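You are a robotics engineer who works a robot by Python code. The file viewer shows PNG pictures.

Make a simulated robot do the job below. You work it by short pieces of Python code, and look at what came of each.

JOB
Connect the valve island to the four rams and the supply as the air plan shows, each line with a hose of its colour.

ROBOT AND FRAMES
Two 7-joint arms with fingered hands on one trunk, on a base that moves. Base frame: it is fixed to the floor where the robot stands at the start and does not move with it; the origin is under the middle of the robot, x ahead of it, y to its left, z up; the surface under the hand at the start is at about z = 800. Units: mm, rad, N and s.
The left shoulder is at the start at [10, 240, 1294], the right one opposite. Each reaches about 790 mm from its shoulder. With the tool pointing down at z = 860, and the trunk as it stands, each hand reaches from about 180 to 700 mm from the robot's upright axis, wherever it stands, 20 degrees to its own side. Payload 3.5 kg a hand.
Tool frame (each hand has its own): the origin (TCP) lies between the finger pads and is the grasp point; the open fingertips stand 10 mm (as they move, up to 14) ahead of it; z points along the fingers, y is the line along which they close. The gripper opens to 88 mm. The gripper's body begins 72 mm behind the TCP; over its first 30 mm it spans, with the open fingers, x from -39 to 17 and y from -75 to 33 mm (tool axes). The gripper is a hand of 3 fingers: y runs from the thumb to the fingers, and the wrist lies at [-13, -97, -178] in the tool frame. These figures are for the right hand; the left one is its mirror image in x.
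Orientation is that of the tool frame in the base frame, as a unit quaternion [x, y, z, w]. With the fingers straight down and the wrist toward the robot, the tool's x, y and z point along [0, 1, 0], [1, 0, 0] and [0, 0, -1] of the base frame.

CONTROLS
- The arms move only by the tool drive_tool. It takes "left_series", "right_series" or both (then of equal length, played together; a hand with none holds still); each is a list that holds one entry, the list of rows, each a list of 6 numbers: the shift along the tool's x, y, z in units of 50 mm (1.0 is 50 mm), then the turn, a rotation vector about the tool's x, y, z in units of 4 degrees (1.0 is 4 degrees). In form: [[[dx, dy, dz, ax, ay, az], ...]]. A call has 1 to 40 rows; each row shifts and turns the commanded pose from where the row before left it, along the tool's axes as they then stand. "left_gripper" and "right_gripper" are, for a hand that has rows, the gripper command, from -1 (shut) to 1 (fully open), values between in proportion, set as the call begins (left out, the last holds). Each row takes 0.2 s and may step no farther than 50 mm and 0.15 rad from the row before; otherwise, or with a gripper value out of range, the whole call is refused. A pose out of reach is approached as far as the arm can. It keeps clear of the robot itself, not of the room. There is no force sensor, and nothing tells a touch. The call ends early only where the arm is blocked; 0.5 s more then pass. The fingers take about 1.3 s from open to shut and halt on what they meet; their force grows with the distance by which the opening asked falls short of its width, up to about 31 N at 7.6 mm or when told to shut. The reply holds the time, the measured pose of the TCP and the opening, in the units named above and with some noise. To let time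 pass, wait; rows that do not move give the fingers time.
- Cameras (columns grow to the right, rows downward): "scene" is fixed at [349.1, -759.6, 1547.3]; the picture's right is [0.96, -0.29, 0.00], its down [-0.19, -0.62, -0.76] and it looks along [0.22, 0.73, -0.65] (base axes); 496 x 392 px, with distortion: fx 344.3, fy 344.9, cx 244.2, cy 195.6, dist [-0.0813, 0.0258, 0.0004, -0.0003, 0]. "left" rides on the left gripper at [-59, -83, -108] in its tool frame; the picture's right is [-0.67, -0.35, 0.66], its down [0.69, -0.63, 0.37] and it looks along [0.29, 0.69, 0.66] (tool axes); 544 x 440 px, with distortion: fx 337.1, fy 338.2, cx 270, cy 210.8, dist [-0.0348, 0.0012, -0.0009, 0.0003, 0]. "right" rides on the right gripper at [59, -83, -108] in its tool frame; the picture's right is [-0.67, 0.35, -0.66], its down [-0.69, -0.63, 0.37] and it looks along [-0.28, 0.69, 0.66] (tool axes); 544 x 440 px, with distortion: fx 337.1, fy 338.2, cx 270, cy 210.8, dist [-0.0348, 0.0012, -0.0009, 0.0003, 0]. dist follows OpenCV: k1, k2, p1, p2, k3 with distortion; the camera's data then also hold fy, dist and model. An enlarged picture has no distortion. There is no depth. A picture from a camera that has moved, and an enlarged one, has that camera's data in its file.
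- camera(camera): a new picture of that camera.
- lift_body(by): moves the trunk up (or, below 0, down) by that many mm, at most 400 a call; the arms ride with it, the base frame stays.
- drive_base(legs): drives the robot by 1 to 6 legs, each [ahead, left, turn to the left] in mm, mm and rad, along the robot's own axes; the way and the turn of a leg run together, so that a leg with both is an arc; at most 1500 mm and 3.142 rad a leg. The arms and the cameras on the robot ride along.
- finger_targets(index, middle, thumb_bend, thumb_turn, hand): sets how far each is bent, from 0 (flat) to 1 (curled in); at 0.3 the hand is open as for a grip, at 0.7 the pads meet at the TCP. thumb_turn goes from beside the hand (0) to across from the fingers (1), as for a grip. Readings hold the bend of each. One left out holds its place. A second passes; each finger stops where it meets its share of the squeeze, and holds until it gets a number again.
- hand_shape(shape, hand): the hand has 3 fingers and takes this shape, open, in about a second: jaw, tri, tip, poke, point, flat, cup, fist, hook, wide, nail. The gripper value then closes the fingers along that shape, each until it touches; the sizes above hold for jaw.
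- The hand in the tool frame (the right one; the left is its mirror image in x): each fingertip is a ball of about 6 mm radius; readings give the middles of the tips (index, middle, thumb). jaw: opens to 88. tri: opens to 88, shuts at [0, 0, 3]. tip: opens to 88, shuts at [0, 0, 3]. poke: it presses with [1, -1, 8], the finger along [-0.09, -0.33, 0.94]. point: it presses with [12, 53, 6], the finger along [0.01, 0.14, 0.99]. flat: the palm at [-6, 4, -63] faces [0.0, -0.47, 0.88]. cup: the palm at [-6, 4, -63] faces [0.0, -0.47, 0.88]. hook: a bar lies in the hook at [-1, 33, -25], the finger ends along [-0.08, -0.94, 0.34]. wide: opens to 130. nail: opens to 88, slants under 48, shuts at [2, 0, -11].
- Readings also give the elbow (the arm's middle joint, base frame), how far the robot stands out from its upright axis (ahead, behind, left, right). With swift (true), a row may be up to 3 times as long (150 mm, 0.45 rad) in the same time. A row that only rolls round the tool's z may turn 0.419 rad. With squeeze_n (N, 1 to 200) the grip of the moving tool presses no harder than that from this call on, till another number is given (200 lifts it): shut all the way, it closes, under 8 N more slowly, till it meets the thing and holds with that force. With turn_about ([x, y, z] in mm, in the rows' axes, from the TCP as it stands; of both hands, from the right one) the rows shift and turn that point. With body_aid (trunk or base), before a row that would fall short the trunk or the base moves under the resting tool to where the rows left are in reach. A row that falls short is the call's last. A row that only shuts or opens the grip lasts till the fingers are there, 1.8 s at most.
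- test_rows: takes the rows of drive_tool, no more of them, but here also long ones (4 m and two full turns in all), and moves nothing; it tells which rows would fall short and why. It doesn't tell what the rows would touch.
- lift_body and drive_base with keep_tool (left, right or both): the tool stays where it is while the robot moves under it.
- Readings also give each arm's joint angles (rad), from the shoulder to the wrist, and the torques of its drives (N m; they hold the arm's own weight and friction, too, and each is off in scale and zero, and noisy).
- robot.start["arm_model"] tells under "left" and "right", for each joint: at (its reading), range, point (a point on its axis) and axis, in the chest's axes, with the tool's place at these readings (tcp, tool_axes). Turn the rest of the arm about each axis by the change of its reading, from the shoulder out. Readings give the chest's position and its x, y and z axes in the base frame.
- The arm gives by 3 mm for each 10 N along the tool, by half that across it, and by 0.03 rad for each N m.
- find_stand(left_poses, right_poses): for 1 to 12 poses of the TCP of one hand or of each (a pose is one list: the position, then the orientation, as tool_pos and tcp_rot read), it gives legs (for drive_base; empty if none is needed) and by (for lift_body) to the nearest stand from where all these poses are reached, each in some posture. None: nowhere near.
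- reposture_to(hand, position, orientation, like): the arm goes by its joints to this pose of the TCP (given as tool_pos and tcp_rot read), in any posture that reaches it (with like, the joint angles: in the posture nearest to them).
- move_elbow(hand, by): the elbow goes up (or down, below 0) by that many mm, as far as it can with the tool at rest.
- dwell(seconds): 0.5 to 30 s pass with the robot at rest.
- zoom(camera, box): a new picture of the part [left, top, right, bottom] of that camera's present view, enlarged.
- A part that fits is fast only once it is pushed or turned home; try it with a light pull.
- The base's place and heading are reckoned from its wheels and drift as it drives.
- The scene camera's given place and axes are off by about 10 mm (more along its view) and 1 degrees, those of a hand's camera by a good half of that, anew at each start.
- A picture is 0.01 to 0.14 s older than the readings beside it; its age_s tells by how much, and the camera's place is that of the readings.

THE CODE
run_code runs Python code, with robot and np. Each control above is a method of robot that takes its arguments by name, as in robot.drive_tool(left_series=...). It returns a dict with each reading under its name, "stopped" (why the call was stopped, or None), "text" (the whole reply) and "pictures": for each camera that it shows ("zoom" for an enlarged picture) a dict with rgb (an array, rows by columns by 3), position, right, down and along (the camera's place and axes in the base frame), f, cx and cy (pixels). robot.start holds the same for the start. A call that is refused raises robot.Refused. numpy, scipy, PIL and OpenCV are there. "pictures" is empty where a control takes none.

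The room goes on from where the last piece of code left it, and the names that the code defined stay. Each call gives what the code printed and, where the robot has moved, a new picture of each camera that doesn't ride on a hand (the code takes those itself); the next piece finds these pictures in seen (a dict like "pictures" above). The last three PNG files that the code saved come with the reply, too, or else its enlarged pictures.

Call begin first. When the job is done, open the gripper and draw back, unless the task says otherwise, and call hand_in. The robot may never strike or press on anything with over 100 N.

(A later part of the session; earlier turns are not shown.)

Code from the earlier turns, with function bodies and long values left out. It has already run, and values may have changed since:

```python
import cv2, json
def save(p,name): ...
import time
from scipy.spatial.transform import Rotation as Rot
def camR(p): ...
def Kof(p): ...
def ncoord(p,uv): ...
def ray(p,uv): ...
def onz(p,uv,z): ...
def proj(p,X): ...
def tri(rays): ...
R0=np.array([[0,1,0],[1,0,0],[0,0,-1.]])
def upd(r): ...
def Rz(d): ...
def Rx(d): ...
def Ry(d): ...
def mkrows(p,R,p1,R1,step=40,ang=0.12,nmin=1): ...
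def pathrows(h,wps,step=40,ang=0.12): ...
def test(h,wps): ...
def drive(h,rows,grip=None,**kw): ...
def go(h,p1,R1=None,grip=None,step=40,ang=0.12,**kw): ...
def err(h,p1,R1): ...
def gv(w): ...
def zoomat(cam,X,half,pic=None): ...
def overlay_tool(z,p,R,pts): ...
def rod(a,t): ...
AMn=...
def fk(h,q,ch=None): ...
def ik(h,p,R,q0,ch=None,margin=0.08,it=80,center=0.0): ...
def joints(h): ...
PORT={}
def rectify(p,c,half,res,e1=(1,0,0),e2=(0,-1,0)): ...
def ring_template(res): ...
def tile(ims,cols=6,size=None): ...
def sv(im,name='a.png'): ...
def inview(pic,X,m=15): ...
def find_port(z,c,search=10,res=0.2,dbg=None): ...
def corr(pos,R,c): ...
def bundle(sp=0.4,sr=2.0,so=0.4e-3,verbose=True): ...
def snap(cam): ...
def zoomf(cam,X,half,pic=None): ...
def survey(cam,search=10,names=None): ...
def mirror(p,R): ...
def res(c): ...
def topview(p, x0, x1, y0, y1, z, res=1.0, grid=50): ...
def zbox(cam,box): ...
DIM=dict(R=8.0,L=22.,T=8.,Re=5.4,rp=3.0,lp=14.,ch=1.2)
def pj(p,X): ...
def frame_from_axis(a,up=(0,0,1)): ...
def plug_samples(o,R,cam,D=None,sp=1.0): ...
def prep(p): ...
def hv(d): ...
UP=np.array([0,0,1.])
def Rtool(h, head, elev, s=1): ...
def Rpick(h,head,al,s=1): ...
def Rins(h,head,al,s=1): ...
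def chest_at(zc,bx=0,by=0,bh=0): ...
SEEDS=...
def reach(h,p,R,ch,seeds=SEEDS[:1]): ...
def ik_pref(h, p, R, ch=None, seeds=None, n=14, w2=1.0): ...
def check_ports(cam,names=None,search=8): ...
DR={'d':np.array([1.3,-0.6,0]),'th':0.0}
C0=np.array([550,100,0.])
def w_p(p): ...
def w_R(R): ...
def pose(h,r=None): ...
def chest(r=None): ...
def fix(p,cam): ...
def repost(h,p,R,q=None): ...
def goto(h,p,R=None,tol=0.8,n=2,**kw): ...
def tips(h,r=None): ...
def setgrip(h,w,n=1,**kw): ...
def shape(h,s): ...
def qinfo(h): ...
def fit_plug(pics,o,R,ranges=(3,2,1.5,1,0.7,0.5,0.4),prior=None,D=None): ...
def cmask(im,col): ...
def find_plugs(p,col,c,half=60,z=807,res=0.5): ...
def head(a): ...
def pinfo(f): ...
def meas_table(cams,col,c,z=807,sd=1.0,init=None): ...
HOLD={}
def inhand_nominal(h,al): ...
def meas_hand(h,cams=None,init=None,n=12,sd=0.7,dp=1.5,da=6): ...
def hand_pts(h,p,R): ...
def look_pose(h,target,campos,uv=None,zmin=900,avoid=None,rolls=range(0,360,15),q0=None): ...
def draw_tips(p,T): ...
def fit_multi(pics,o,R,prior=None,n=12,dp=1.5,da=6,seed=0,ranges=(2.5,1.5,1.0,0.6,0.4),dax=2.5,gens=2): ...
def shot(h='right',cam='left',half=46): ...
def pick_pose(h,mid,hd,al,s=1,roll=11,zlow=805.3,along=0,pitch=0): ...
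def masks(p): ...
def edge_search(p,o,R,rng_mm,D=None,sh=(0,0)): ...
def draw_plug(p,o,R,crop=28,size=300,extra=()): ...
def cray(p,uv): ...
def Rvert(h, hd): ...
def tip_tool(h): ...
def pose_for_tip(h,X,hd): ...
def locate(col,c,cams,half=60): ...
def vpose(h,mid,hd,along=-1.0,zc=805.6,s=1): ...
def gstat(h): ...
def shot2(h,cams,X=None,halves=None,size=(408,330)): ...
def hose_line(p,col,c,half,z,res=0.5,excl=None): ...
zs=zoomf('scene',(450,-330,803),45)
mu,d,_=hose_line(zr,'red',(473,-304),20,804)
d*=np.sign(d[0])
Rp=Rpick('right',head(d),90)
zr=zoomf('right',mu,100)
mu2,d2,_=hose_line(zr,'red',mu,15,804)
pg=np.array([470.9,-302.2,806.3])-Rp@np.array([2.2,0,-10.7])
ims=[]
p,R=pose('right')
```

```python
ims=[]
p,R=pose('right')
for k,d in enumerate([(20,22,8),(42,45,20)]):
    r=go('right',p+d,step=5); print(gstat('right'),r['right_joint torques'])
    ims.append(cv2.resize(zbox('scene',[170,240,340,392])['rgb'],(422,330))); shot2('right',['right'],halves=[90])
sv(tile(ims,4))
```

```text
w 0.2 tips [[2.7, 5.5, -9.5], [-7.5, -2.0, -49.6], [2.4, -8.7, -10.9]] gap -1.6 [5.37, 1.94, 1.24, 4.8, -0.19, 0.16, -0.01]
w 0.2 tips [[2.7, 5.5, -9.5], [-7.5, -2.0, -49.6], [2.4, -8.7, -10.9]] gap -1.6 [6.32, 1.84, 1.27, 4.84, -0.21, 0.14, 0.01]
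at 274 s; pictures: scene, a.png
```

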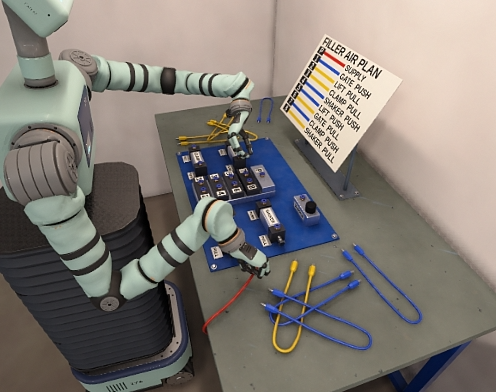

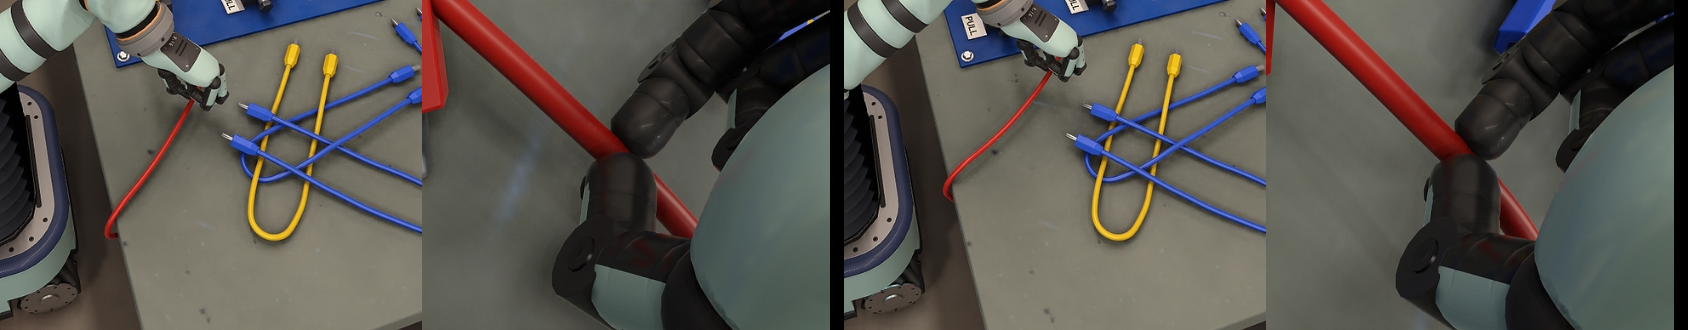

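```python
ims=[]
r=go('left',(560,250,1080),Rz(-20)@R0)
p,R=pose('right')
wps=[((530,-245,880),R),((570,-215,940),Rpick('right',40,90)),((640,-150,950),Rpick('right',35,90))]
print(test('right',wps+[((690,-58,900),Rpick('right',30,90))]))
for w in wps:
    r=go('right',w[0],w[1],step=8); print(gstat('right'))
    ims.append(cv2.resize(zbox('scene',[150,160,350,350])['rgb'],(422,330)))
shot2('right',['right'],halves=[200]); print(qinfo('right'))
sv(tile(ims,4))
```

```text
every row is in reach
right fingertips at the last pose, as now bent (base frame): [[694.0, -62.0, 909.0], [682.0, -61.0, 948.0], [686.0, -50.0, 910.0]]
w 0.2 tips [[3.1, 4.9, -9.5], [-7.5, -2.0, -49.6], [1.9, -9.7, -10.6]] gap -0.9
w 0.2 tips [[3.1, 4.9, -9.5], [-7.5, -2.0, -49.6], [1.9, -9.7, -10.6]] gap -0.9
w 0.2 tips [[3.1, 4.9, -9.5], [-7.5, -2.0, -49.6], [1.9, -9.7, -10.6]] gap -0.9
right q [ 0.8  -0.03  0.    1.65  0.44 -2.58  1.92] margin 0.28 elbow [349.1, -137.7, 960.1]
at 289 s; pictures: scene, a.png
```

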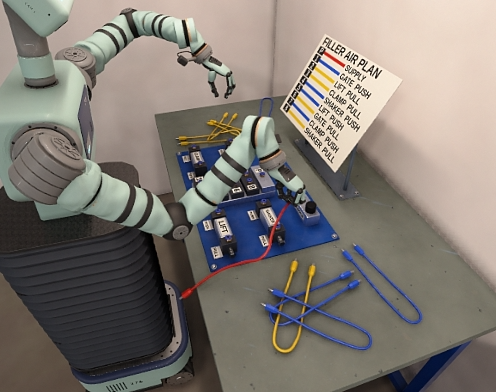

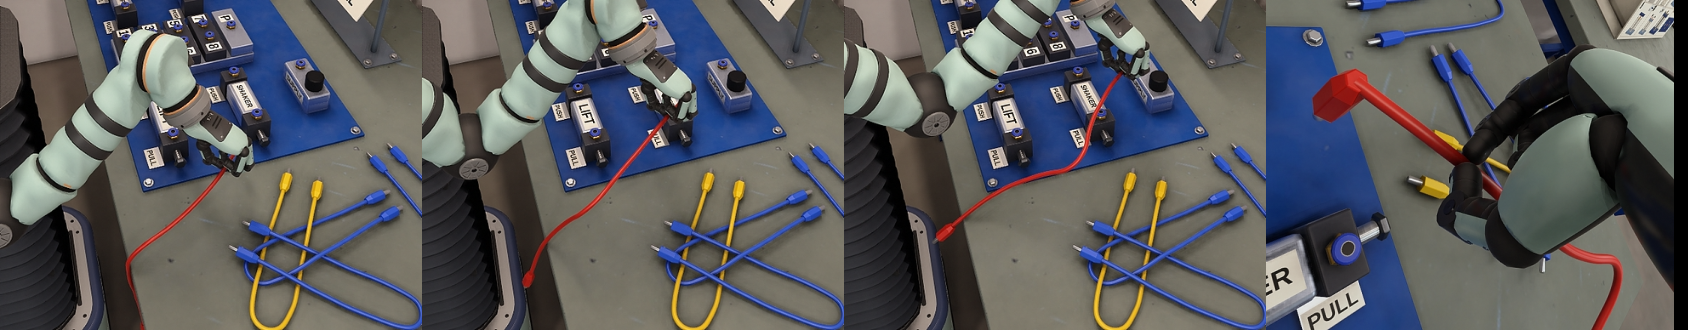

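```python
r=upd(robot.move_elbow(hand='right',by=70)); print(qinfo('right'))
Rh=Rpick('right',60,90)
r=go('right',(705,-85,935),Rh,step=10,ang=0.06); print(qinfo('right'))
tg=PORT['supply']+[0,0,15]
L=look_pose('left',tg,tg+[-40,230,110],avoid=hand_pts('right',*pose('right')),zmin=900)
for l in L[:3]: print(l[0],l[1],l[2],l[3][:,2],l[4],l[5])
p,R=pose('right'); g=p+R@np.array([55,0,-8.])
zr=zoomf('right',g-[0,0,20],80); zs=zoomf('scene',g-[0,0,30],30)
sv(tile([zr['rgb'],zs['rgb']],2))
```

```text
right q [ 0.8   0.11 -0.13  1.64  0.78 -2.76  2.21] margin 0.10 elbow [356.2, -176.9, 969.1]
right q [ 0.99  0.34 -0.48  1.4   0.86 -2.13  1.83] margin 0.73 elbow [397.4, -218.6, 1019.7]
0.2937562699090765 0 [727.624  63.982 976.857] [ 0.737 -0.589 -0.331] [ 1.101  0.532 -0.748  1.127  2.207 -1.047 -2.35 ] [ 414.946  376.447 1061.888]
0.3062976095973089 315 [762.056  78.815 958.363] [ 0.525 -0.435 -0.731] [ 1.233  0.294 -0.395  0.607  2.082 -1.37  -1.699] [ 436.396  303.356 1082.727]
0.701412957835297 15 [713.564  61.614 976.695] [ 0.727 -0.661 -0.185] [ 1.159  0.655 -0.998  1.229  2.397 -0.845 -2.733] [ 415.708  402.401 1085.374]
at 293 s; pictures: scene, a.png
```

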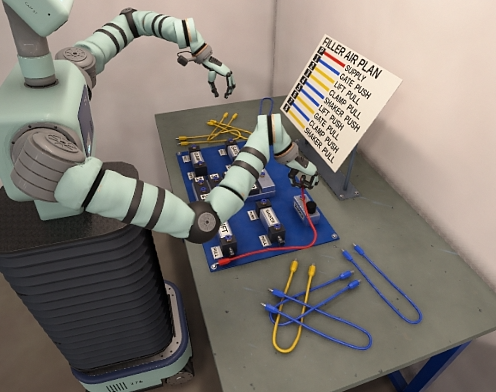

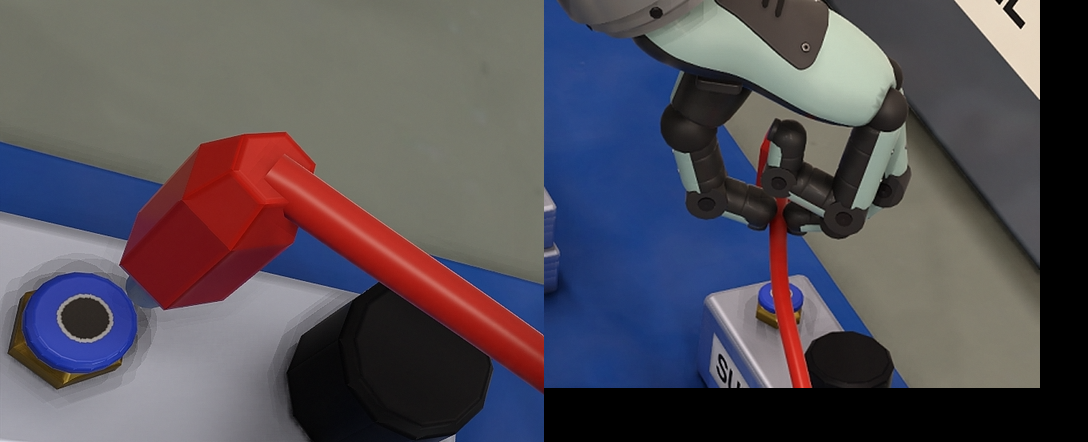

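```python
def arm_pts(h,q=None):
    q=joints(h) if q is None else q; p,R,pts,_=fk(h,q); P,rad=hand_pts(h,p,R)
    A=np.array([pts[3]+(pts[5]-pts[3])*t for t in (0,0.25,0.5,0.75)]+[pts[1]+(pts[3]-pts[1])*t for t in (0.33,0.66)])
    return np.vstack([P,A]),np.r_[rad,[62,52,48,48,58,58]]
def clearance(a,b): return (np.linalg.norm(a[0][:,None]-b[0][None],axis=2)-a[1][:,None]-b[1][None]).min()
L=look_pose('left',tg,tg+[-50,290,130],avoid=arm_pts('right'),zmin=910)
for l in L[:3]: print(l[0],l[1],l[2],l[3][:,2],l[4],l[5],clearance(arm_pts('left',l[4]),arm_pts('right')))
l=L[0]; print(test('left',[(l[2],l[3])]))
r=go('left',l[2],l[3]); print(qinfo('left'))
J,e=tri([ray(zr,(275,168)),ray(zs,(768-544,140))]); print(J,e)
def meas_free(cams,o,Rq=None,n=10,dp=2,da=3,halves=None,gens=2,prior=None,dax=2.5):
    Rq=frame_from_axis((0,0,-1),(1,0,0)) if Rq is None else Rq; c=o-4*Rq[:,2]; pics=[]
    for i,cam in enumerate(cams):
        pic=snap(cam); dist=np.linalg.norm(c-pic['position']); pics.append(zoomf(cam,c,max(20 if cam=='scene' else 40,36*337/dist),pic))
    f=fit_multi(pics,o,Rq,n=n,dp=dp,da=da,gens=gens,prior=prior,dax=dax); return f,pics
def tilt(f): a=f[1][:,2]; return np.degrees(np.arcsin(a[:2])).round(1)
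def ptip(f): return f[0]+DIM['lp']*f[1][:,2]
f,pics=meas_free(['right','left'],J-[0,0,30]); print(pinfo(f),tilt(f),ptip(f)-PORT['supply'])
sv(tile([draw_plug(p,f[0],f[1],size=400) for p in pics],3)); sv(snap('left')['rgb'],'b.png')
```

```text
0.17515371081247758 330 [742.59  132.496 990.62 ] [ 0.634 -0.488 -0.6  ] [ 1.08   0.498 -0.43   0.986  2.176 -1.388 -1.79 ] [ 414.338  374.599 1059.506] 82.95432313448875
0.18314150212830246 345 [730.812 127.607 996.997] [ 0.706 -0.537 -0.462] [ 1.037  0.568 -0.512  1.13   2.204 -1.29  -2.025] [ 404.519  395.7   1054.925] 80.8686103243007
0.1970297730199562 315 [751.968 138.195 981.515] [ 0.528 -0.453 -0.719] [ 1.137  0.438 -0.358  0.813  2.155 -1.47  -1.589] [ 424.511  354.356 1069.828] 91.11171932682444
every row is in reach
left fingertips at the last pose, as now bent (base frame): [[733.0, 120.0, 986.0], [741.0, 116.0, 997.0], [750.0, 144.0, 988.0]]
left q [ 1.15  0.6  -0.68  0.99  2.36 -1.24 -1.88] margin 0.50 elbow [414.8, 393.4, 1083.7]
[726.877 -32.413 934.567] [np.float64(3.945646887615398), np.float64(3.9456468876153394)]
shoulder [727.4 -30.9 906.5] mid [727.5 -31.  917.5] head 131.3 pitch -89.6 topface 90 score [0.16 0.51] shift [[0.0, 0.0], [0.0, 0.0]] [-0.3  0.3] [-10.322   0.645  35.888]
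at 297 s; pictures: scene, a.png, b.png
```

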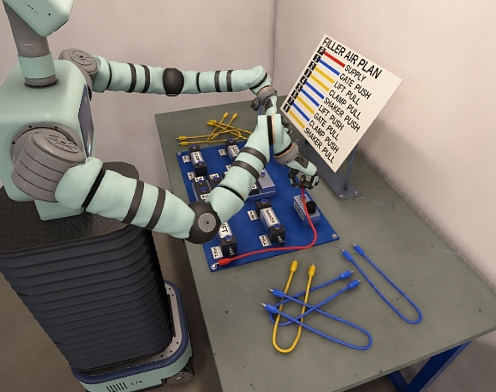

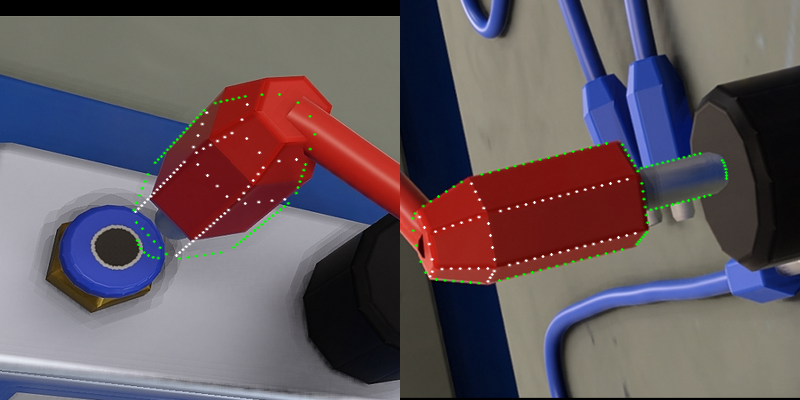

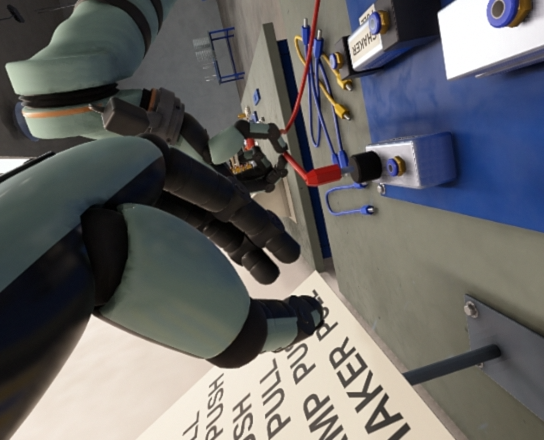

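```python
def align(p,names,search=4,verbose=True):
    ds=[]
    for n in names:
        if not inview(p,PORT[n],m=10): continue
        P,sc,rad=find_port(p,PORT[n],search)
        if sc>0.88 and 3.6<rad<4.9:
            d=PORT[n]-P; v=PORT[n]-p['position']; v/=np.linalg.norm(v); ds.append(d-v*(d@v))
    if ds:
        d=np.mean(ds,0); p['position']=p['position']+d
        if verbose: print(' align',p['cam'],d.round(1),end=';')
        return d
    return None
def fit_views(pics,o,Rq,n=8,dp=2.5,da=4,dax=2.5,prior=None,minscore=0.1):
    fs=[]
    for p in pics:
        v=o-p['position']; v/=np.linalg.norm(v)
        fs.append(fit_multi([p],o,Rq,prior=[(v,v@(o-11*Rq[:,2]),1.5)],n=n,dp=dp,da=da,dax=dax,gens=2))
    good=[(p,f) for p,f in zip(pics,fs) if f[2][0]>minscore]
    if len(good)<2:
        p,f=max(zip(pics,fs),key=lambda a:a[1][2][0]); return fit_multi(pics,f[0],f[1],prior=prior,n=n,dp=1.5,da=da,gens=1)
    rays=[(p['position'],(f[0]-4*f[1][:,2]-p['position'])/np.linalg.norm(f[0]-4*f[1][:,2]-p['position'])) for p,f in good]
    c,e=tri(rays)
    N=np.array([np.cross(d,f[1][:,2]) for (o_,d),(p,f) in zip(rays,good)]+[0.15*np.cross(Rq[:,2],Rq[:,0]),0.15*np.cross(Rq[:,2],Rq[:,1])]); a=np.linalg.svd(N)[2][-1]; a*=np.sign(a@Rq[:,2])
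    best=None
    for p,f in good:
        for ax in (a,f[1][:,2]):
            Rk=frame_from_axis(ax,f[1][:,1]); g=fit_plug(pics,c+4*ax,Rk,(1.5,1,0.6,0.4),prior)
            if best is None or g[2].sum()>best[2].sum(): best=g
    g=fit_multi(pics,best[0],best[1],prior=prior,n=6,dp=0.7,da=2,dax=1.2,gens=1,ranges=(1.2,0.7,0.4))
    return g if g[2].sum()>best[2].sum() else best
def getpics(cams,c,port=None,span=36):
    pics=[]
    for cam in cams:
        pic=snap(cam); dist=np.linalg.norm(c-pic['position']); z=zoomf(cam,c,min(260,max(20 if cam=='scene' else 40,span*337/dist)),pic)
        if port is not None:
            d=align(z,[port])
            if d is None and inview(pic,PORT[port]):
                z2=zoomf(cam,PORT[port],46,pic); d=align(z2,[port])
                if d is not None: z['position']=z['position']+d
        pics.append(z)
    return pics
def meas_free(cams,o,Rq=None,port=None,span=36,**kw):
    Rq=frame_from_axis((0,0,-1),(1,0,0)) if Rq is None else Rq
    pics=getpics(cams,o-4*Rq[:,2],port,span); f=fit_views(pics,np.array(o,float),Rq,**kw)
    print('\n shoulder %s tilt %s score %s shift %.1f'%(f[0].round(1),tilt(f),f[2].round(2),np.abs(f[3]).max()),('tip-port %s'%(ptip(f)-PORT[port]).round(1)) if port else '')
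    return f,pics
def show(f,pics,size=300,extra=(),name='a.png',crop=28): sv(tile([draw_plug(p,f[0],f[1],size=size,extra=extra,crop=crop) for p in pics],4),name)
t=time.time(); f,pics=meas_free(['right','left'],f[0],f[1],port='supply'); show(f,pics); print(time.time()-t)
```

```text
align right [-1.1  1.7 -0.7]; align left [ 2.1  0.6 -0.5];
 shoulder [729.6 -30.8 905.8] tilt [-0.2  0.2] score [0.52 0.5 ] shift 0.0 tip-port [-8.1  0.7 35.2]
5.934548616409302
at 297 s; pictures: a.png
```

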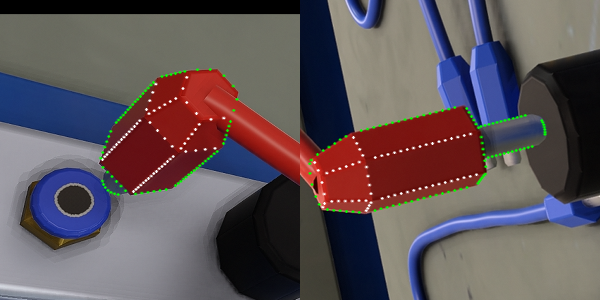

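```python
def rel(h,d,step=6,**kw):
    p,R=pose(h); d=np.array(d,float); n=int(max(1,np.ceil(np.linalg.norm(d)/step))); v=R.T@d/n/50
    return drive(h,[[float(v[0]),float(v[1]),float(v[2]),0,0,0]]*n,**kw)
d=PORT['supply']+[0,0,12]-ptip(f); rel('right',d); upd(robot.dwell(seconds=1))
f,pics=meas_free(['right','left'],f[0]+d,f[1],port='supply',n=5)
d=PORT['supply']+[0,0,3]-ptip(f); rel('right',d,step=3); upd(robot.dwell(seconds=1))
f,pics=meas_free(['right','left'],f[0]+d,f[1],port='supply',n=5)
show(f,pics,extra=[PORT['supply']]); print(gstat('right'),pose('right')[0])
```

```text
align right [ 0.5 -0.1  0.2]; align left [ 2.1  0.6 -0.5];
 shoulder [738.3 -31.  882.7] tilt [-0.  0.] score [0.47 0.47] shift 0.1 tip-port [ 0.6  0.5 12.1]
 align left [ 2.1  0.6 -0.4];
 shoulder [736.7 -32.7 872.9] tilt [-0.2  0.7] score [0.21 0.5 ] shift 0.2 tip-port [-1.  -1.   2.3]
w 0.2 tips [[3.1, 4.9, -9.5], [-7.5, -2.0, -49.6], [1.9, -9.7, -10.6]] gap -0.9 [712.1 -88.1 902. ]
at 302 s; pictures: scene, a.png
```

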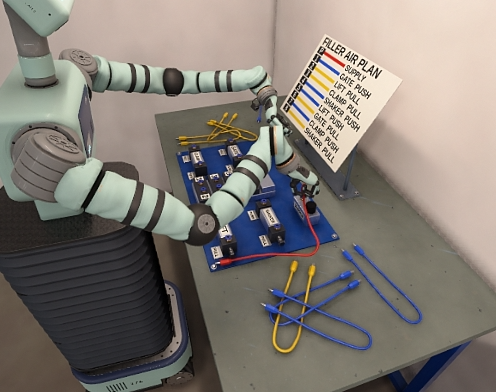

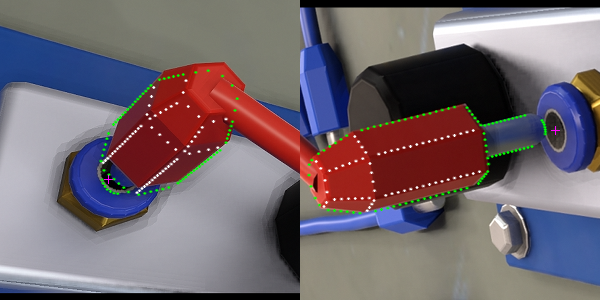

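```python
ims=[]
rel('right',[0.9,0.5,0]); rel('right',[0,0,-6],step=1.5)
f,pics=meas_free(['right','left'],f[0]+[0.9,0.5,-6],f[1],port='supply',n=5); ims+=[draw_plug(p,f[0],f[1]) for p in pics]
rel('right',[0,0,-7],step=1.5)
f,pics=meas_free(['right','left'],f[0]+[0,0,-4],f[1],port='supply',n=5); ims+=[draw_plug(p,f[0],f[1]) for p in pics]
sv(tile(ims,4)); print(pose('right')[0])
```

```text
shoulder [737.  -32.2 870.8] tilt [-1.1 -1.3] score [0.44 0.11] shift 0.3 tip-port [-1.  -1.   0.3]

 shoulder [735.3 -31.1 869.1] tilt [-0.3 -1.7] score [0.16 0.45] shift 0.0 tip-port [-2.4 -0.1 -1.4]
[713.1 -87.1 888.8]
at 311 s; pictures: scene, a.png
```

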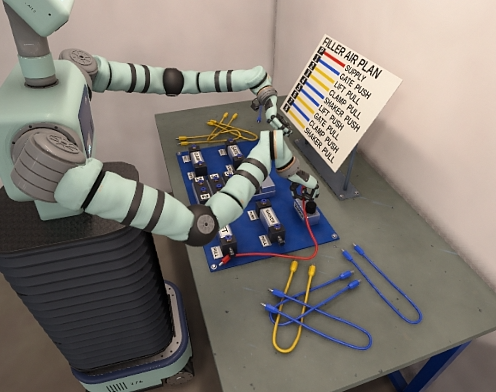

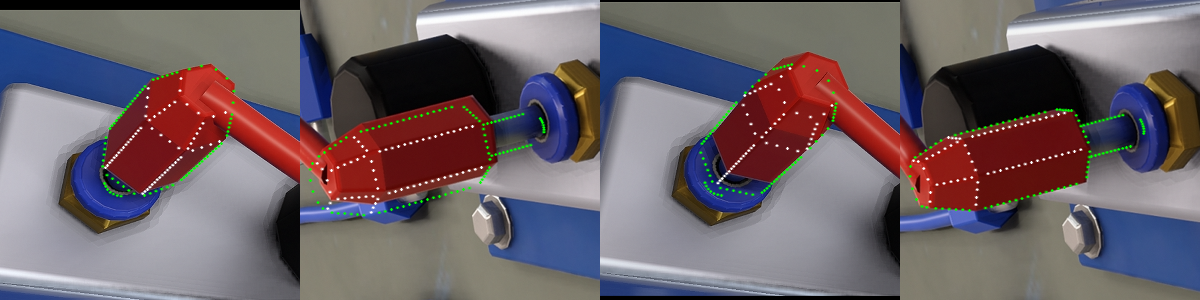

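```python
zl=zoomf('left',PORT['supply']+[0,0,12],40); zl['position']=zl['position']+[2.1,0.6,-0.5]
o=PORT['supply']+[0,0,12]; g=fit_multi([zl],o,f[1],prior=[(np.array([0,1.,0]),o[1],0.5)],n=10); print(pinfo(g),tilt(g),ptip(g)-PORT['supply'])
sv(tile([zl['rgb'],zoomf('right',PORT['supply']+[0,0,12],50)['rgb']],2))
```

```text
shoulder [737.6 -31.6 868.1] mid [737.7 -31.4 879.1] head -106.7 pitch -89.0 topface 89 score [0.47] shift [[0.0, 0.0]] [-0.3 -1. ] [-0.134 -0.378 -2.493]
at 311 s; pictures: a.png
```

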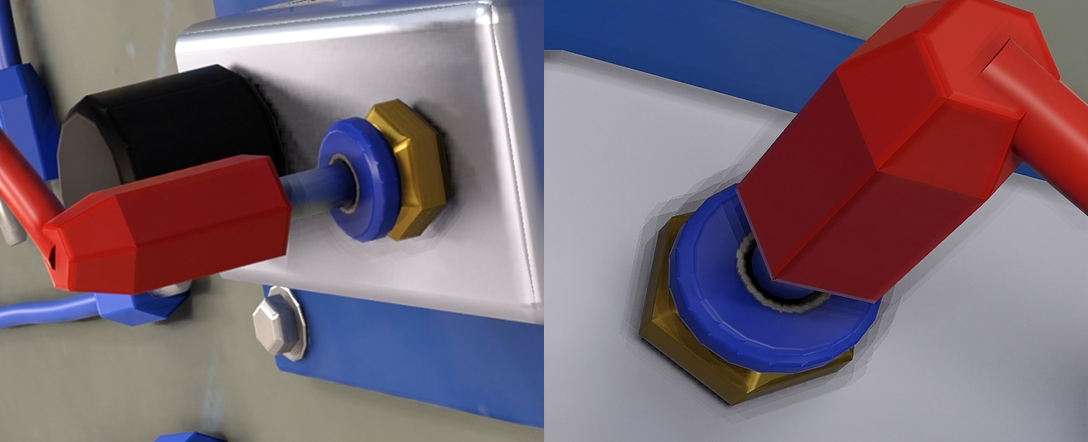

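```python
zr2=zoomf('right',(739,-70,868),90); zs2=zoomf('scene',(739,-70,868),20)
CEN=np.array([-1.0,0,3.0])
def pen_pose(h,C,hd,al,s,axis=None):
    # C: point of the plug's axis that comes between the three tips
    R=Rins(h,hd,al,s)
    if axis is not None: R=Rot.align_vectors([axis],[-UP])[0].as_matrix()@R
    return np.array(C,float)-R@(CEN*[1 if h=='right' else -1,1,1]),R
J=np.array([737.8,-31.2,898.]); p,R=pose('right'); C=np.array([737.7,-31.4,882.])
res=[]
for dy in (0,20,40):
    Rr=Rz(dy)@R; pr_=J+Rz(dy)@(p-J); qr,ok=ik('right',pr_,Rr,joints('right'))
    if not ok: print('no',dy); continue
    A=arm_pts('right',qr)
    for hd in (-110,-90,-70,-50):
        for al in (30,40,50):
            pl_,Rl=pen_pose('left',C-[0,0,12],hd,al,-1); ql,ok=ik('left',pl_,Rl,joints('left'))
            if ok: res.append((round(clearance(arm_pts('left',ql),A)),dy,hd,al,ql.round(2),qr.round(2)))
res.sort(key=lambda a:-a[0])
for x in res[:12]: print(x)
sv(tile([zr2['rgb'],zs2['rgb']],2))
```

```text
(14, 40, -90, 50, array([ 1.48,  0.29, -1.83,  0.83,  2.68,  0.01,  0.23]), array([ 1.07,  0.51, -0.69,  1.13,  1.03, -1.29,  0.84]))
(-1, 40, -110, 30, array([ 1.44,  0.1 , -1.41,  0.39,  2.23, -0.65,  0.22]), array([ 1.07,  0.51, -0.69,  1.13,  1.03, -1.29,  0.84]))
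(-7, 40, -90, 40, array([ 1.69,  0.19, -2.23,  0.84,  2.77,  0.03,  0.49]), array([ 1.07,  0.51, -0.69,  1.13,  1.03, -1.29,  0.84]))
(-11, 20, -90, 50, array([ 1.48,  0.29, -1.83,  0.83,  2.68,  0.01,  0.23]), array([ 1.  ,  0.46, -0.64,  1.27,  0.85, -1.59,  1.35]))
(-12, 20, -50, 50, array([ 1.12,  0.11, -1.07,  1.01,  2.78,  1.14, -1.03]), array([ 1.  ,  0.46, -0.64,  1.27,  0.85, -1.59,  1.35]))
(-24, 20, -70, 30, array([ 1.81,  0.06, -2.31,  0.88,  1.34, -0.5 ,  2.52]), array([ 1.  ,  0.46, -0.64,  1.27,  0.85, -1.59,  1.35]))
(-24, 40, -50, 30, array([ 1.21, -0.09, -0.78,  0.74,  2.78,  1.35, -1.6 ]), array([ 1.07,  0.51, -0.69,  1.13,  1.03, -1.29,  0.84]))
(-27, 0, -90, 50, array([ 1.48,  0.29, -1.83,  0.83,  2.68,  0.01,  0.23]), array([ 0.97,  0.33, -0.56,  1.29,  0.76, -1.94,  1.78]))
(-27, 40, -50, 50, array([ 1.12,  0.11, -1.07,  1.01,  2.78,  1.14, -1.03]), array([ 1.07,  0.51, -0.69,  1.13,  1.03, -1.29,  0.84]))
(-28, 0, -90, 40, array([ 1.69,  0.19, -2.23,  0.84,  2.77,  0.03,  0.49]), array([ 0.97,  0.33, -0.56,  1.29,  0.76, -1.94,  1.78]))
(-28, 20, -110, 30, array([ 1.44,  0.1 , -1.41,  0.39,  2.23, -0.65,  0.22]), array([ 1.  ,  0.46, -0.64,  1.27,  0.85, -1.59,  1.35]))
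(-28, 20, -50, 40, array([ 1.11, -0.01, -0.83,  0.91,  2.73,  1.25, -1.41]), array([ 1.  ,  0.46, -0.64,  1.27,  0.85, -1.59,  1.35]))
at 311 s; pictures: a.png
```

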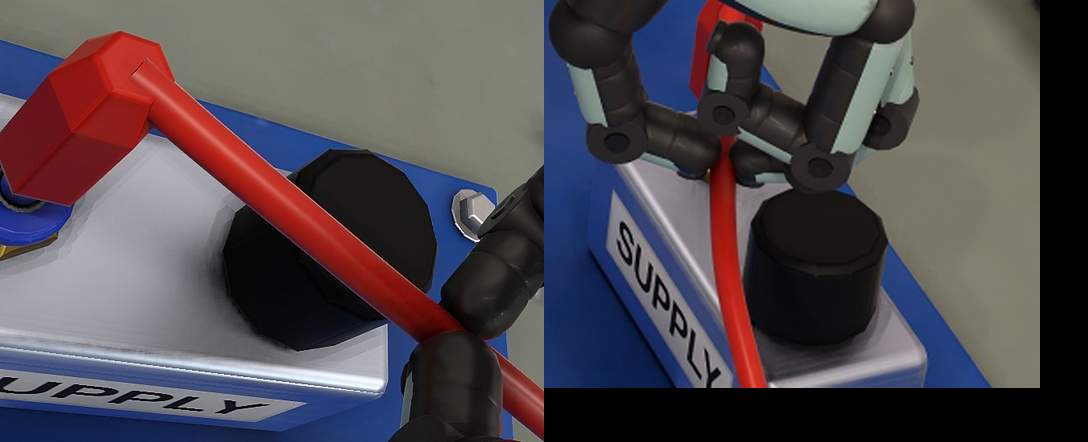

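```python
ims=[]
for d in ([5,-3,0],[5,-3,0],[-10,6,0]):
    rel('right',d,step=2)
    zl=zoomf('left',PORT['supply']+[0,0,16],44); zl['position']=zl['position']+[2.1,0.6,-0.5]
    g=fit_multi([zl],g[0],g[1],prior=[(np.array([0,1.,0]),-31.5,1.0)],n=8); print(tilt(g),ptip(g)-PORT['supply'],g[2]); ims.append(draw_plug(zl,g[0],g[1]))
sv(tile(ims,4))
```

```text
[-7.3  1.7] [-0.236  0.798 -1.696] [0.483]
[-11.2   3.2] [-0.327  1.421 -1.055] [0.492]
[-8.5 22.8] [ 3.533  9.587 -3.695] [0.094]
at 315 s; pictures: scene, a.png
```

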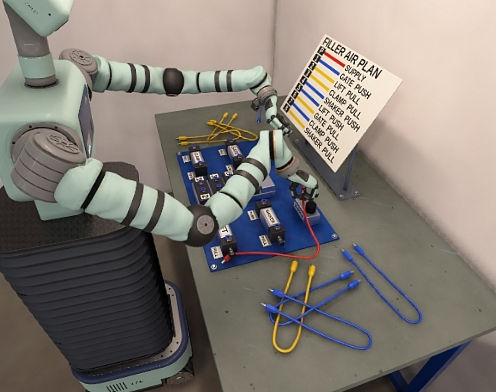

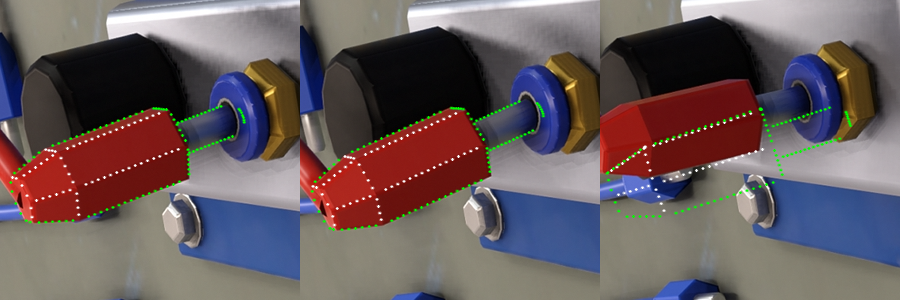

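```python
ims=[]
def mport(cam,port,depth,off=None,half=44,Rq=None,n=8):
    z=zoomf(cam,PORT[port]+[0,0,14],half)
    if off is not None: z['position']=z['position']+off
    o=PORT[port]+[0,0,13.8-depth]; v=o-z['position']; v[2]=0; v/=np.linalg.norm(v)
    g=fit_multi([z],o,frame_from_axis((0,0,-1),(1,0,0)) if Rq is None else Rq,prior=[(v,v@o,0.7)],n=n,da=4,dax=3); print('tilt',tilt(g),'tip',(ptip(g)-PORT[port]).round(1),g[2].round(2)); return g,z
g,zl=mport('left','supply',3,[2.1,0.6,-0.5]); ims.append(draw_plug(zl,g[0],g[1]))
for d in ([-2,1,-3],[2,2,-2],[0,-3,-2]):
    rel('right',d,step=2); g,zl=mport('left','supply',3,[2.1,0.6,-0.5]); ims.append(draw_plug(zl,g[0],g[1]))
sv(tile(ims,4)); print(tips('right'))
```

```text
tilt [ 0.9 -1.1] tip [-0.1 -0.5 -2.5] [0.45]
tilt [ 3.1 -1.1] tip [-0.1 -0.7 -2.8] [0.4]
tilt [ 1.4 -3.5] tip [ 0.1 -1.6 -3.6] [0.43]
tilt [ 1.3 -0.4] tip [-0.1 -0.3 -2.7] [0.41]
[[719.684 -86.149 890.505]
 [708.368 -91.809 930.604]
 [706.439 -79.886 891.581]]
at 317 s; pictures: scene, a.png
```

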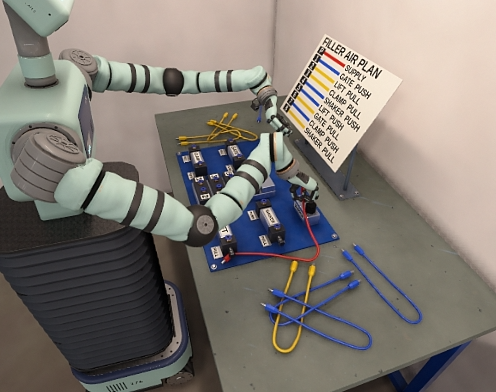

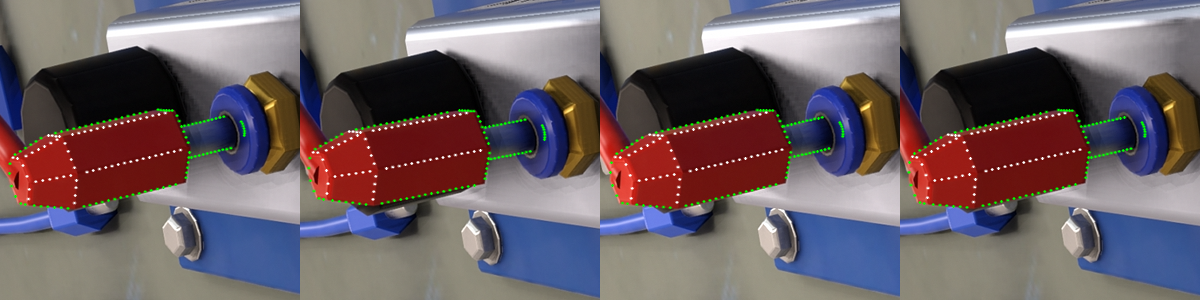

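```python
rel('right',[0,0,25],step=3); rel('right',[-20,0,50],step=8)
r=go('left',(640,260,1060),Rz(-30)@R0); print(qinfo('left'))
r=upd(robot.drive_base(legs=[[0,-100,0]],keep_tool='right')); print(r['stopped'],r['robot x, y, heading'],qinfo('right'),gstat('right'))
def register(cams=('left','right')):
    rows=[]
    for cam in cams:
        o,pic=check_ports(cam,search=8)
        rows+=[(PORT[n],v) for n,v in o.items()]; print(cam,len(o),np.mean([v for v in o.values()],0)[:2].round(1) if o else '',end='; ')
    A=[];b=[]
    for P,v in rows:
        q=P-C0; A+=[[1,0,-q[1]],[0,1,q[0]]]; b+=[-v[0],-v[1]]
    A.append([0,0,150.]); b.append(0)
    x=np.linalg.lstsq(np.array(A),np.array(b),rcond=None)[0]; DR['d']=DR['d']+[x[0],x[1],0]; DR['th']+=np.degrees(x[2]); print('drift',DR,'rms',np.std(np.array(A)@x-b).round(2))
register()
sv(np.hstack([snap('left')['rgb'],snap('right')['rgb']]))
```

```text
left q [ 1.55  1.28 -1.29  1.8   1.79 -1.09  0.71] margin 0.71 elbow [346.5, 516.4, 1246.6]
None [88.1, -37.6, 0.005] right q [ 1.12  0.1  -0.5   1.26  0.82 -2.27  1.98] margin 0.50 elbow [410.3, -237.4, 1036.0] w 0.2 tips [[3.1, 4.9, -9.5], [-7.5, -2.0, -49.6], [1.9, -9.7, -10.6]] gap -0.9
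left 4 [-0.3  0.5]; right 1 [ 0.7 -0.2]; drift {'d': array([ 1.374, -0.928,  0.   ]), 'th': np.float64(-0.014541824061706194)} rms 0.32
at 328 s; pictures: scene, a.png
```

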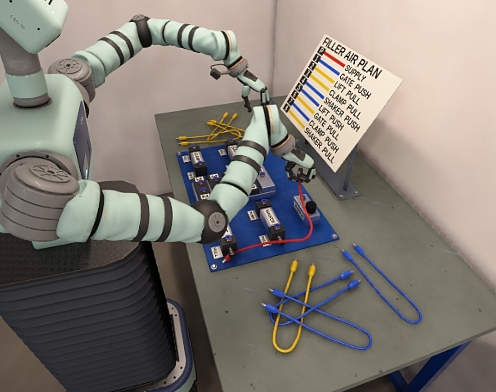

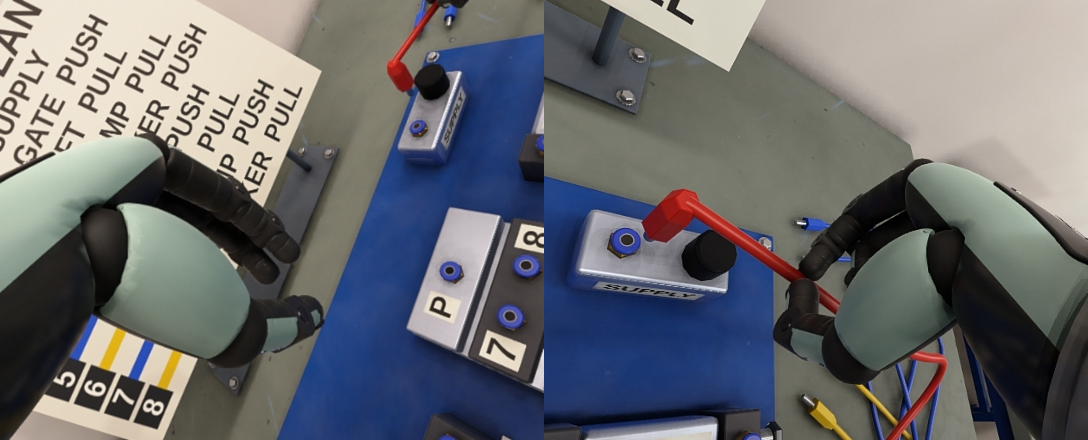

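```python
def qcost(h,q):
    m=AMn[h]; mg=np.minimum(q-m['rng'][:,0],m['rng'][:,1]-q); return np.sum(np.exp(-mg/0.25))+np.exp(-abs(q[5])/0.35)*2
def best_ik(h,p,R,n=4,ch=None):
    s=ik_pref(h,p,R,ch=ch,n=n,seeds=[SEEDS[0],np.array([0.8,0.7,-0.5,1.5,1.9,-1.5,-0.8])]); s=[x for x in s if x[1][5]<0]
    return s[0] if s else None
GN=np.array([2.3,-2,-7.5])
def giver_pose(h,J,hd,e,L,s=1):
    R=Rtool(h,hd,e,s); sx=(1 if h=='right' else -1); return np.array(J,float)-R@(GN*[sx,1,1]+[s*sx*L,0,0]),R
t=time.time(); res=[]
for J in [(640,-20,990)]:
    J=np.array(J,float); G={};T={}
    for hg in (50,70,90,110):
        for e in (50,65,80):
            pr_,Rr=giver_pose('right',J,hg,e,55); b=best_ik('right',pr_,Rr)
            if b: G[hg,e]=b
    for ht in (-110,-90,-70,-50):
        for al in (20,35):
            pl_,Rl=pen_pose('left',J-[0,0,17],ht,al,-1); b=best_ik('left',pl_,Rl)
            if b: T[ht,al]=b
    for kg,g in G.items():
        for kt,tt in T.items():
            res.append((round(clearance(arm_pts('left',tt[1])[0:2],(arm_pts('right',g[1])[0][3:],arm_pts('right',g[1])[1][3:]))),kg,kt,round(g[0],2),round(tt[0],2)))
res.sort(key=lambda a:-min(a[0],45)/45+a[3]*0.5+a[4]*0.5)
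for x in res[:10]: print(x)
for ht in (-110,-90,-70,-50,-30):
    for al in (20,35):
        b=best_ik('left',*pen_pose('left',PORT['supply']+[0,0,13],ht,al,-1)); print(ht,al,b and (round(b[0],2),b[1].round(2)))
print(time.time()-t)
```

```text
(40, (90, 50), (-110, 35), np.float64(0.15), np.float64(0.12))
(40, (110, 50), (-90, 35), np.float64(0.14), np.float64(0.13))
(37, (110, 65), (-90, 35), np.float64(0.1), np.float64(0.13))
(37, (90, 65), (-110, 35), np.float64(0.13), np.float64(0.12))
(36, (90, 50), (-90, 35), np.float64(0.15), np.float64(0.13))
(36, (70, 50), (-110, 35), np.float64(0.21), np.float64(0.12))
(36, (110, 50), (-70, 35), np.float64(0.14), np.float64(0.2))
(32, (90, 50), (-110, 20), np.float64(0.15), np.float64(0.1))
(32, (110, 50), (-90, 20), np.float64(0.14), np.float64(0.14))
(30, (110, 65), (-110, 35), np.float64(0.1), np.float64(0.12))
-110 20 (np.float64(0.26), array([ 1.12,  0.27, -0.63,  0.88,  1.24, -1.06,  0.56]))
-110 35 (np.float64(0.31), array([ 1.12,  0.28, -0.59,  0.73,  1.6 , -0.98,  0.32]))
-90 20 (np.float64(0.23), array([ 1.04,  0.24, -0.61,  1.06,  0.84, -1.17,  1.15]))
-90 35 (np.float64(0.27), array([ 0.95,  0.28, -0.55,  1.08,  0.99, -0.95,  1.02]))
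-70 20 (np.float64(0.22), array([ 1.06,  0.22, -0.72,  1.1 ,  0.67, -1.35,  1.72]))
-70 35 (np.float64(0.23), array([ 0.92,  0.26, -0.64,  1.22,  0.58, -1.1 ,  1.7 ]))
-50 20 (np.float64(0.3), array([ 1.14,  0.15, -0.81,  1.  ,  0.64, -1.59,  2.21]))
-50 35 (np.float64(0.26), array([ 0.98,  0.21, -0.76,  1.21,  0.43, -1.39,  2.28]))
-30 20 (np.float64(0.61), array([ 1.27,  0.02, -0.86,  0.73,  0.71, -1.76,  2.59]))
-30 35 (np.float64(0.65), array([ 1.08,  0.1 , -0.85,  1.04,  0.47, -1.68,  2.75]))
1.4447588920593262
at 328 s; pictures: none, as the robot has not moved
```

```python
def arc_rows(h,p1,R1,pt,step=15,ang=0.08):
    # move so that the tool point pt goes on a straight line
    p,R=pose(h); pt=np.array(pt,float); a=p+R@pt; b=np.array(p1)+R1@pt; rv=Rot.from_matrix(R.T@R1).as_rotvec()
    n=int(max(1,np.ceil(np.linalg.norm(b-a)/step),np.ceil(np.linalg.norm(rv)/ang))); rows=[]; pc,Rc=p,R
    for i in range(1,n+1):
        Ri=R@Rot.from_rotvec(rv*i/n).as_matrix(); pi=a+(b-a)*i/n-Ri@pt; rows+=mkrows(pc,Rc,pi,Ri,50,0.149); pc,Rc=pi,Ri
    return rows
def fix_elbow(h,thr=25):
    p,R=pose(h); b=best_ik(h,p,R,n=6)
    if b is None: return
    dz=b[2][2]-fk(h,joints(h))[2][3][2]
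    if abs(dz)>thr and qcost(h,joints(h))>qcost(h,b[1])+0.15: upd(robot.move_elbow(hand=h,by=float(dz)))
J=np.array([640,-20,990.])
pr_,Rr=giver_pose('right',J,95,55,55)
r=drive('right',arc_rows('right',pr_,Rr,GN+[55,0,0],step=10)); fix_elbow('right'); print(qinfo('right'),gstat('right'))
shape('left','jaw'); setgrip('left',26,n=1)
pl_,Rl=pen_pose('left',J-[0,0,16],-95,30,-1); pre=pl_-hv(-95)*70+[0,0,10]
print(test('left',[(pre,Rl)])); r=go('left',pre,Rl,step=25); fix_elbow('left'); print(qinfo('left')); upd(robot.dwell(seconds=1))
sv(np.hstack([snap('left')['rgb'],snap('right')['rgb']]),'b.png')
def find_blob(cams,col,c,rad=40):
    rays=[]
    for cam in cams:
        pic=snap(cam); dist=np.linalg.norm(c-pic['position']); z=zoomf(cam,c,min(260,max(25,(rad+25)*337/dist)),pic); sc=z['f']/((c-z['position'])@z['along'])
        dt=cv2.distanceTransform(cmask(z['rgb'],col).astype(np.uint8),cv2.DIST_L2,5); u,v=pj(z,c)[0]; Y,X=np.indices(dt.shape); dt[np.hypot(X-u,Y-v)>rad*sc]=0
        m=dt>max(0.8*dt.max(),4*sc)
        if m.sum(): rays.append(ray(z,(X[m].mean(),Y[m].mean())))
    return tri(rays)
c,e=find_blob(['right','left','scene'],'red',J-[0,0,25]); print(c,e)
f,pics=meas_free(['right','left','scene'],c-[0,0,12]); show(f,pics)
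```

```text
right q [ 0.77  0.4  -0.44  1.71  1.09 -1.42  1.31] margin 0.80 elbow [350.7, -351.1, 973.1] w 0.2 tips [[3.1, 4.9, -9.5], [-7.5, -2.0, -49.6], [1.9, -9.7, -10.6]] gap -0.9
every row is in reach
left fingertips at the last pose, as now bent (base frame): [[663.0, 43.0, 988.0], [664.0, 55.0, 981.0], [626.0, 51.0, 986.0]]
left q [ 0.87  0.72 -0.54  1.79  1.31 -1.4   1.36] margin 0.72 elbow [361.5, 347.6, 1039.8]
[632.49  -13.453 968.86 ] [np.float64(0.21579784551056097), np.float64(0.21579784551040626)]

 shoulder [632.6 -13.6 954.3] tilt [-0.1 -0.1] score [0.47 0.41 0.  ] shift 0.2
at 337 s; pictures: scene, b.png, a.png
```

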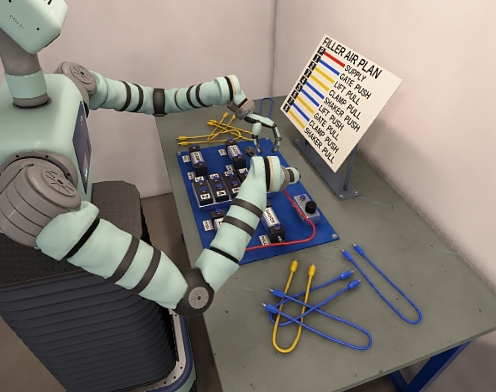

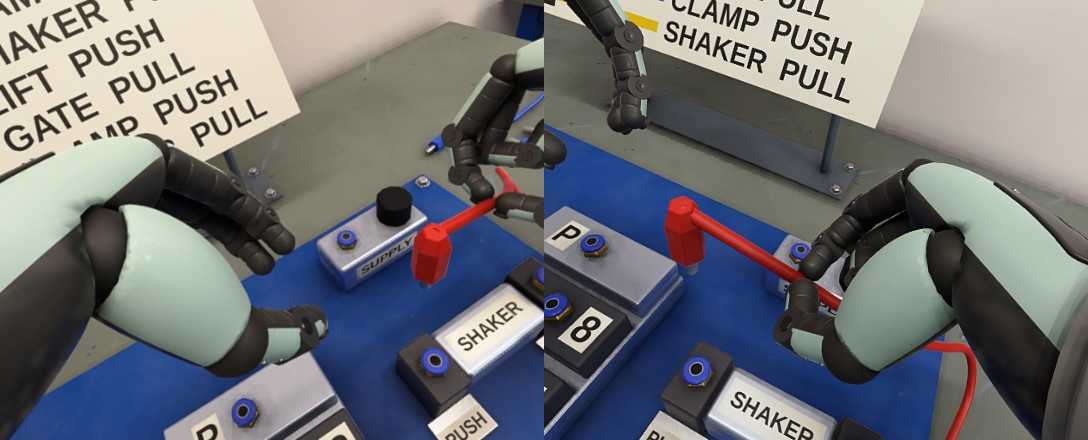

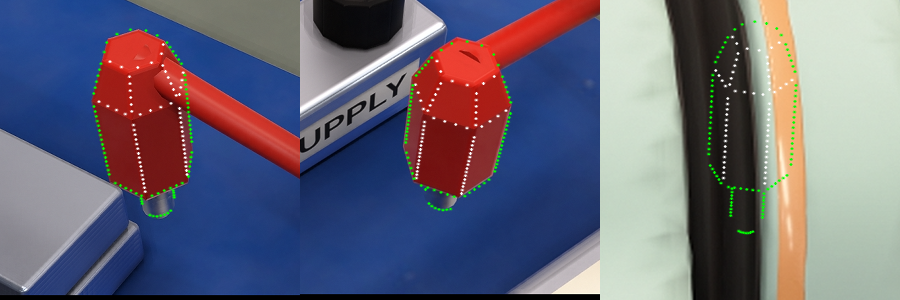

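```python
C=f[0]+[0,0,15]; pl_,Rl=pen_pose('left',C,-95,30,-1)
r=goto('left',pl_-hv(-95)*25,Rl,step=15); r=goto('left',pl_,Rl,step=6,tol=0.7); print(err('left',pl_,Rl),(tips('left')-C).round(1))
ims=[]; shot2('left',['left','right'],X=C,halves=[100,100],size=(371,300))
r=setgrip('left',0,n=3,squeeze_n=10); upd(robot.dwell(seconds=1)); print(gstat('left'))
def meas_hold(h,cams,o,Rq,port=None,**kw):
    f,pics=meas_free(cams,o,Rq,port=port,**kw); p,R=pose(h); ot=R.T@(f[0]-p); Rt=R.T@f[1]; a=Rt[:,2]; HOLD[h]=(ot,Rt)
    T=(tips(h)-f[0])@f[1]; c=ot+a*((np.array([0,0,3.])-ot)@a)
    print(' in hand: axis passes %s alpha %.1f side %.1f  tips s %s r %s'%(c.round(1),np.degrees(np.arctan2(a[0],a[2])),np.degrees(np.arcsin(a[1])),T[:,2].round(1),np.hypot(T[:,0],T[:,1]).round(1)))
    return f,pics
f,pics=meas_hold('left',['right','left'],f[0],f[1]); sv(tile(ims+[draw_plug(p,f[0],f[1]) for p in pics],4))
```

```text
(array([ 0.5, -1.2, -1. ]), array([-0.19,  0.09,  0.26])) [[ 19.3  -8.1   2.1]
 [ 19.5   4.1  -4.9]
 [-18.9  -0.2   0.2]]
w 9.4 tips [[-5.2, 7.6, 2.8], [10.8, 8.5, 2.4], [-1.6, -11.6, 2.1]] gap 7.6

 shoulder [630.6 -13.9 955.2] tilt [-7.7 -1.2] score [0.34 0.14] shift 0.2 
 in hand: axis passes [ 1.8 -0.9  1.9] alpha 28.3 side -7.5  tips s [-17.4 -10.3 -13.8] r [10.4 12.5 11.3]
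at 345 s; pictures: scene, a.png
```

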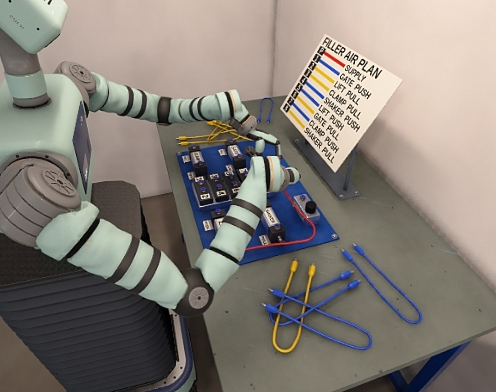

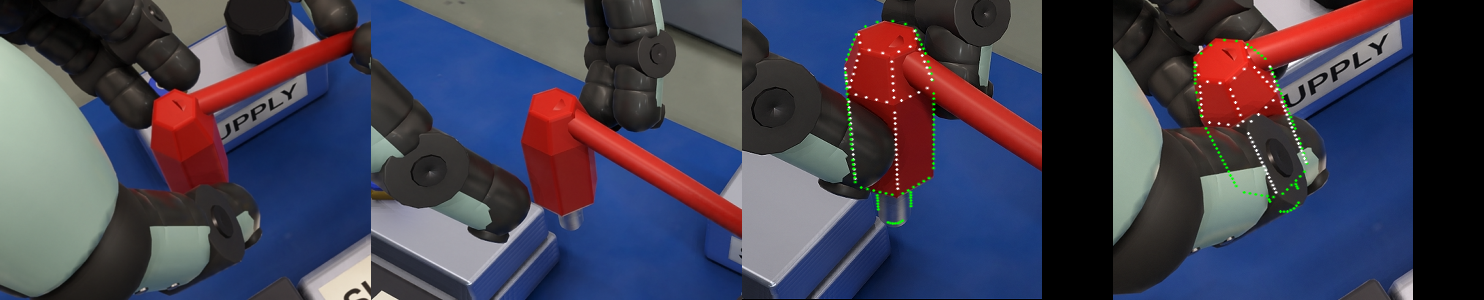

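```python
ims=[]
r=setgrip('left',0,n=2,squeeze_n=15); upd(robot.dwell(seconds=4)); print(gstat('left'))
f,pics=meas_hold('left',['right','left'],f[0],f[1],n=6); ims+=[draw_plug(p,f[0],f[1]) for p in pics]
r=setgrip('right',22,n=4); p,R=pose('right'); r=go('right',p-R[:,2]*35+[0,-10,10],step=10); upd(robot.dwell(seconds=2)); print(gstat('left'))
f,pics=meas_hold('left',['right','left'],f[0],f[1],n=6); ims+=[draw_plug(p,f[0],f[1]) for p in pics]
sv(tile(ims,4))
```

```text
w 7.7 tips [[-5.2, 7.6, 2.8], [9.1, 7.6, 3.0], [-1.6, -11.6, 2.1]] gap 7.2

 shoulder [630.7 -13.9 954.9] tilt [-7.7 -1.9] score [0.39 0.11] shift 0.1 
 in hand: axis passes [ 2.  -0.8  1.8] alpha 27.7 side -7.5  tips s [-17.6 -10.8 -14.1] r [10.5 10.5 11.4]
w 7.5 tips [[-5.2, 7.6, 2.8], [9.1, 7.6, 3.0], [-1.6, -11.6, 2.1]] gap 7.2

 shoulder [631.5 -14.1 954.6] tilt [-8.2 -1.5] score [0.35 0.14] shift 0.1 
 in hand: axis passes [1.9 0.3 2. ] alpha 27.9 side -7.9  tips s [-17.8 -11.  -14.1] r [ 9.6  9.8 12.4]
at 354 s; pictures: scene, a.png
```

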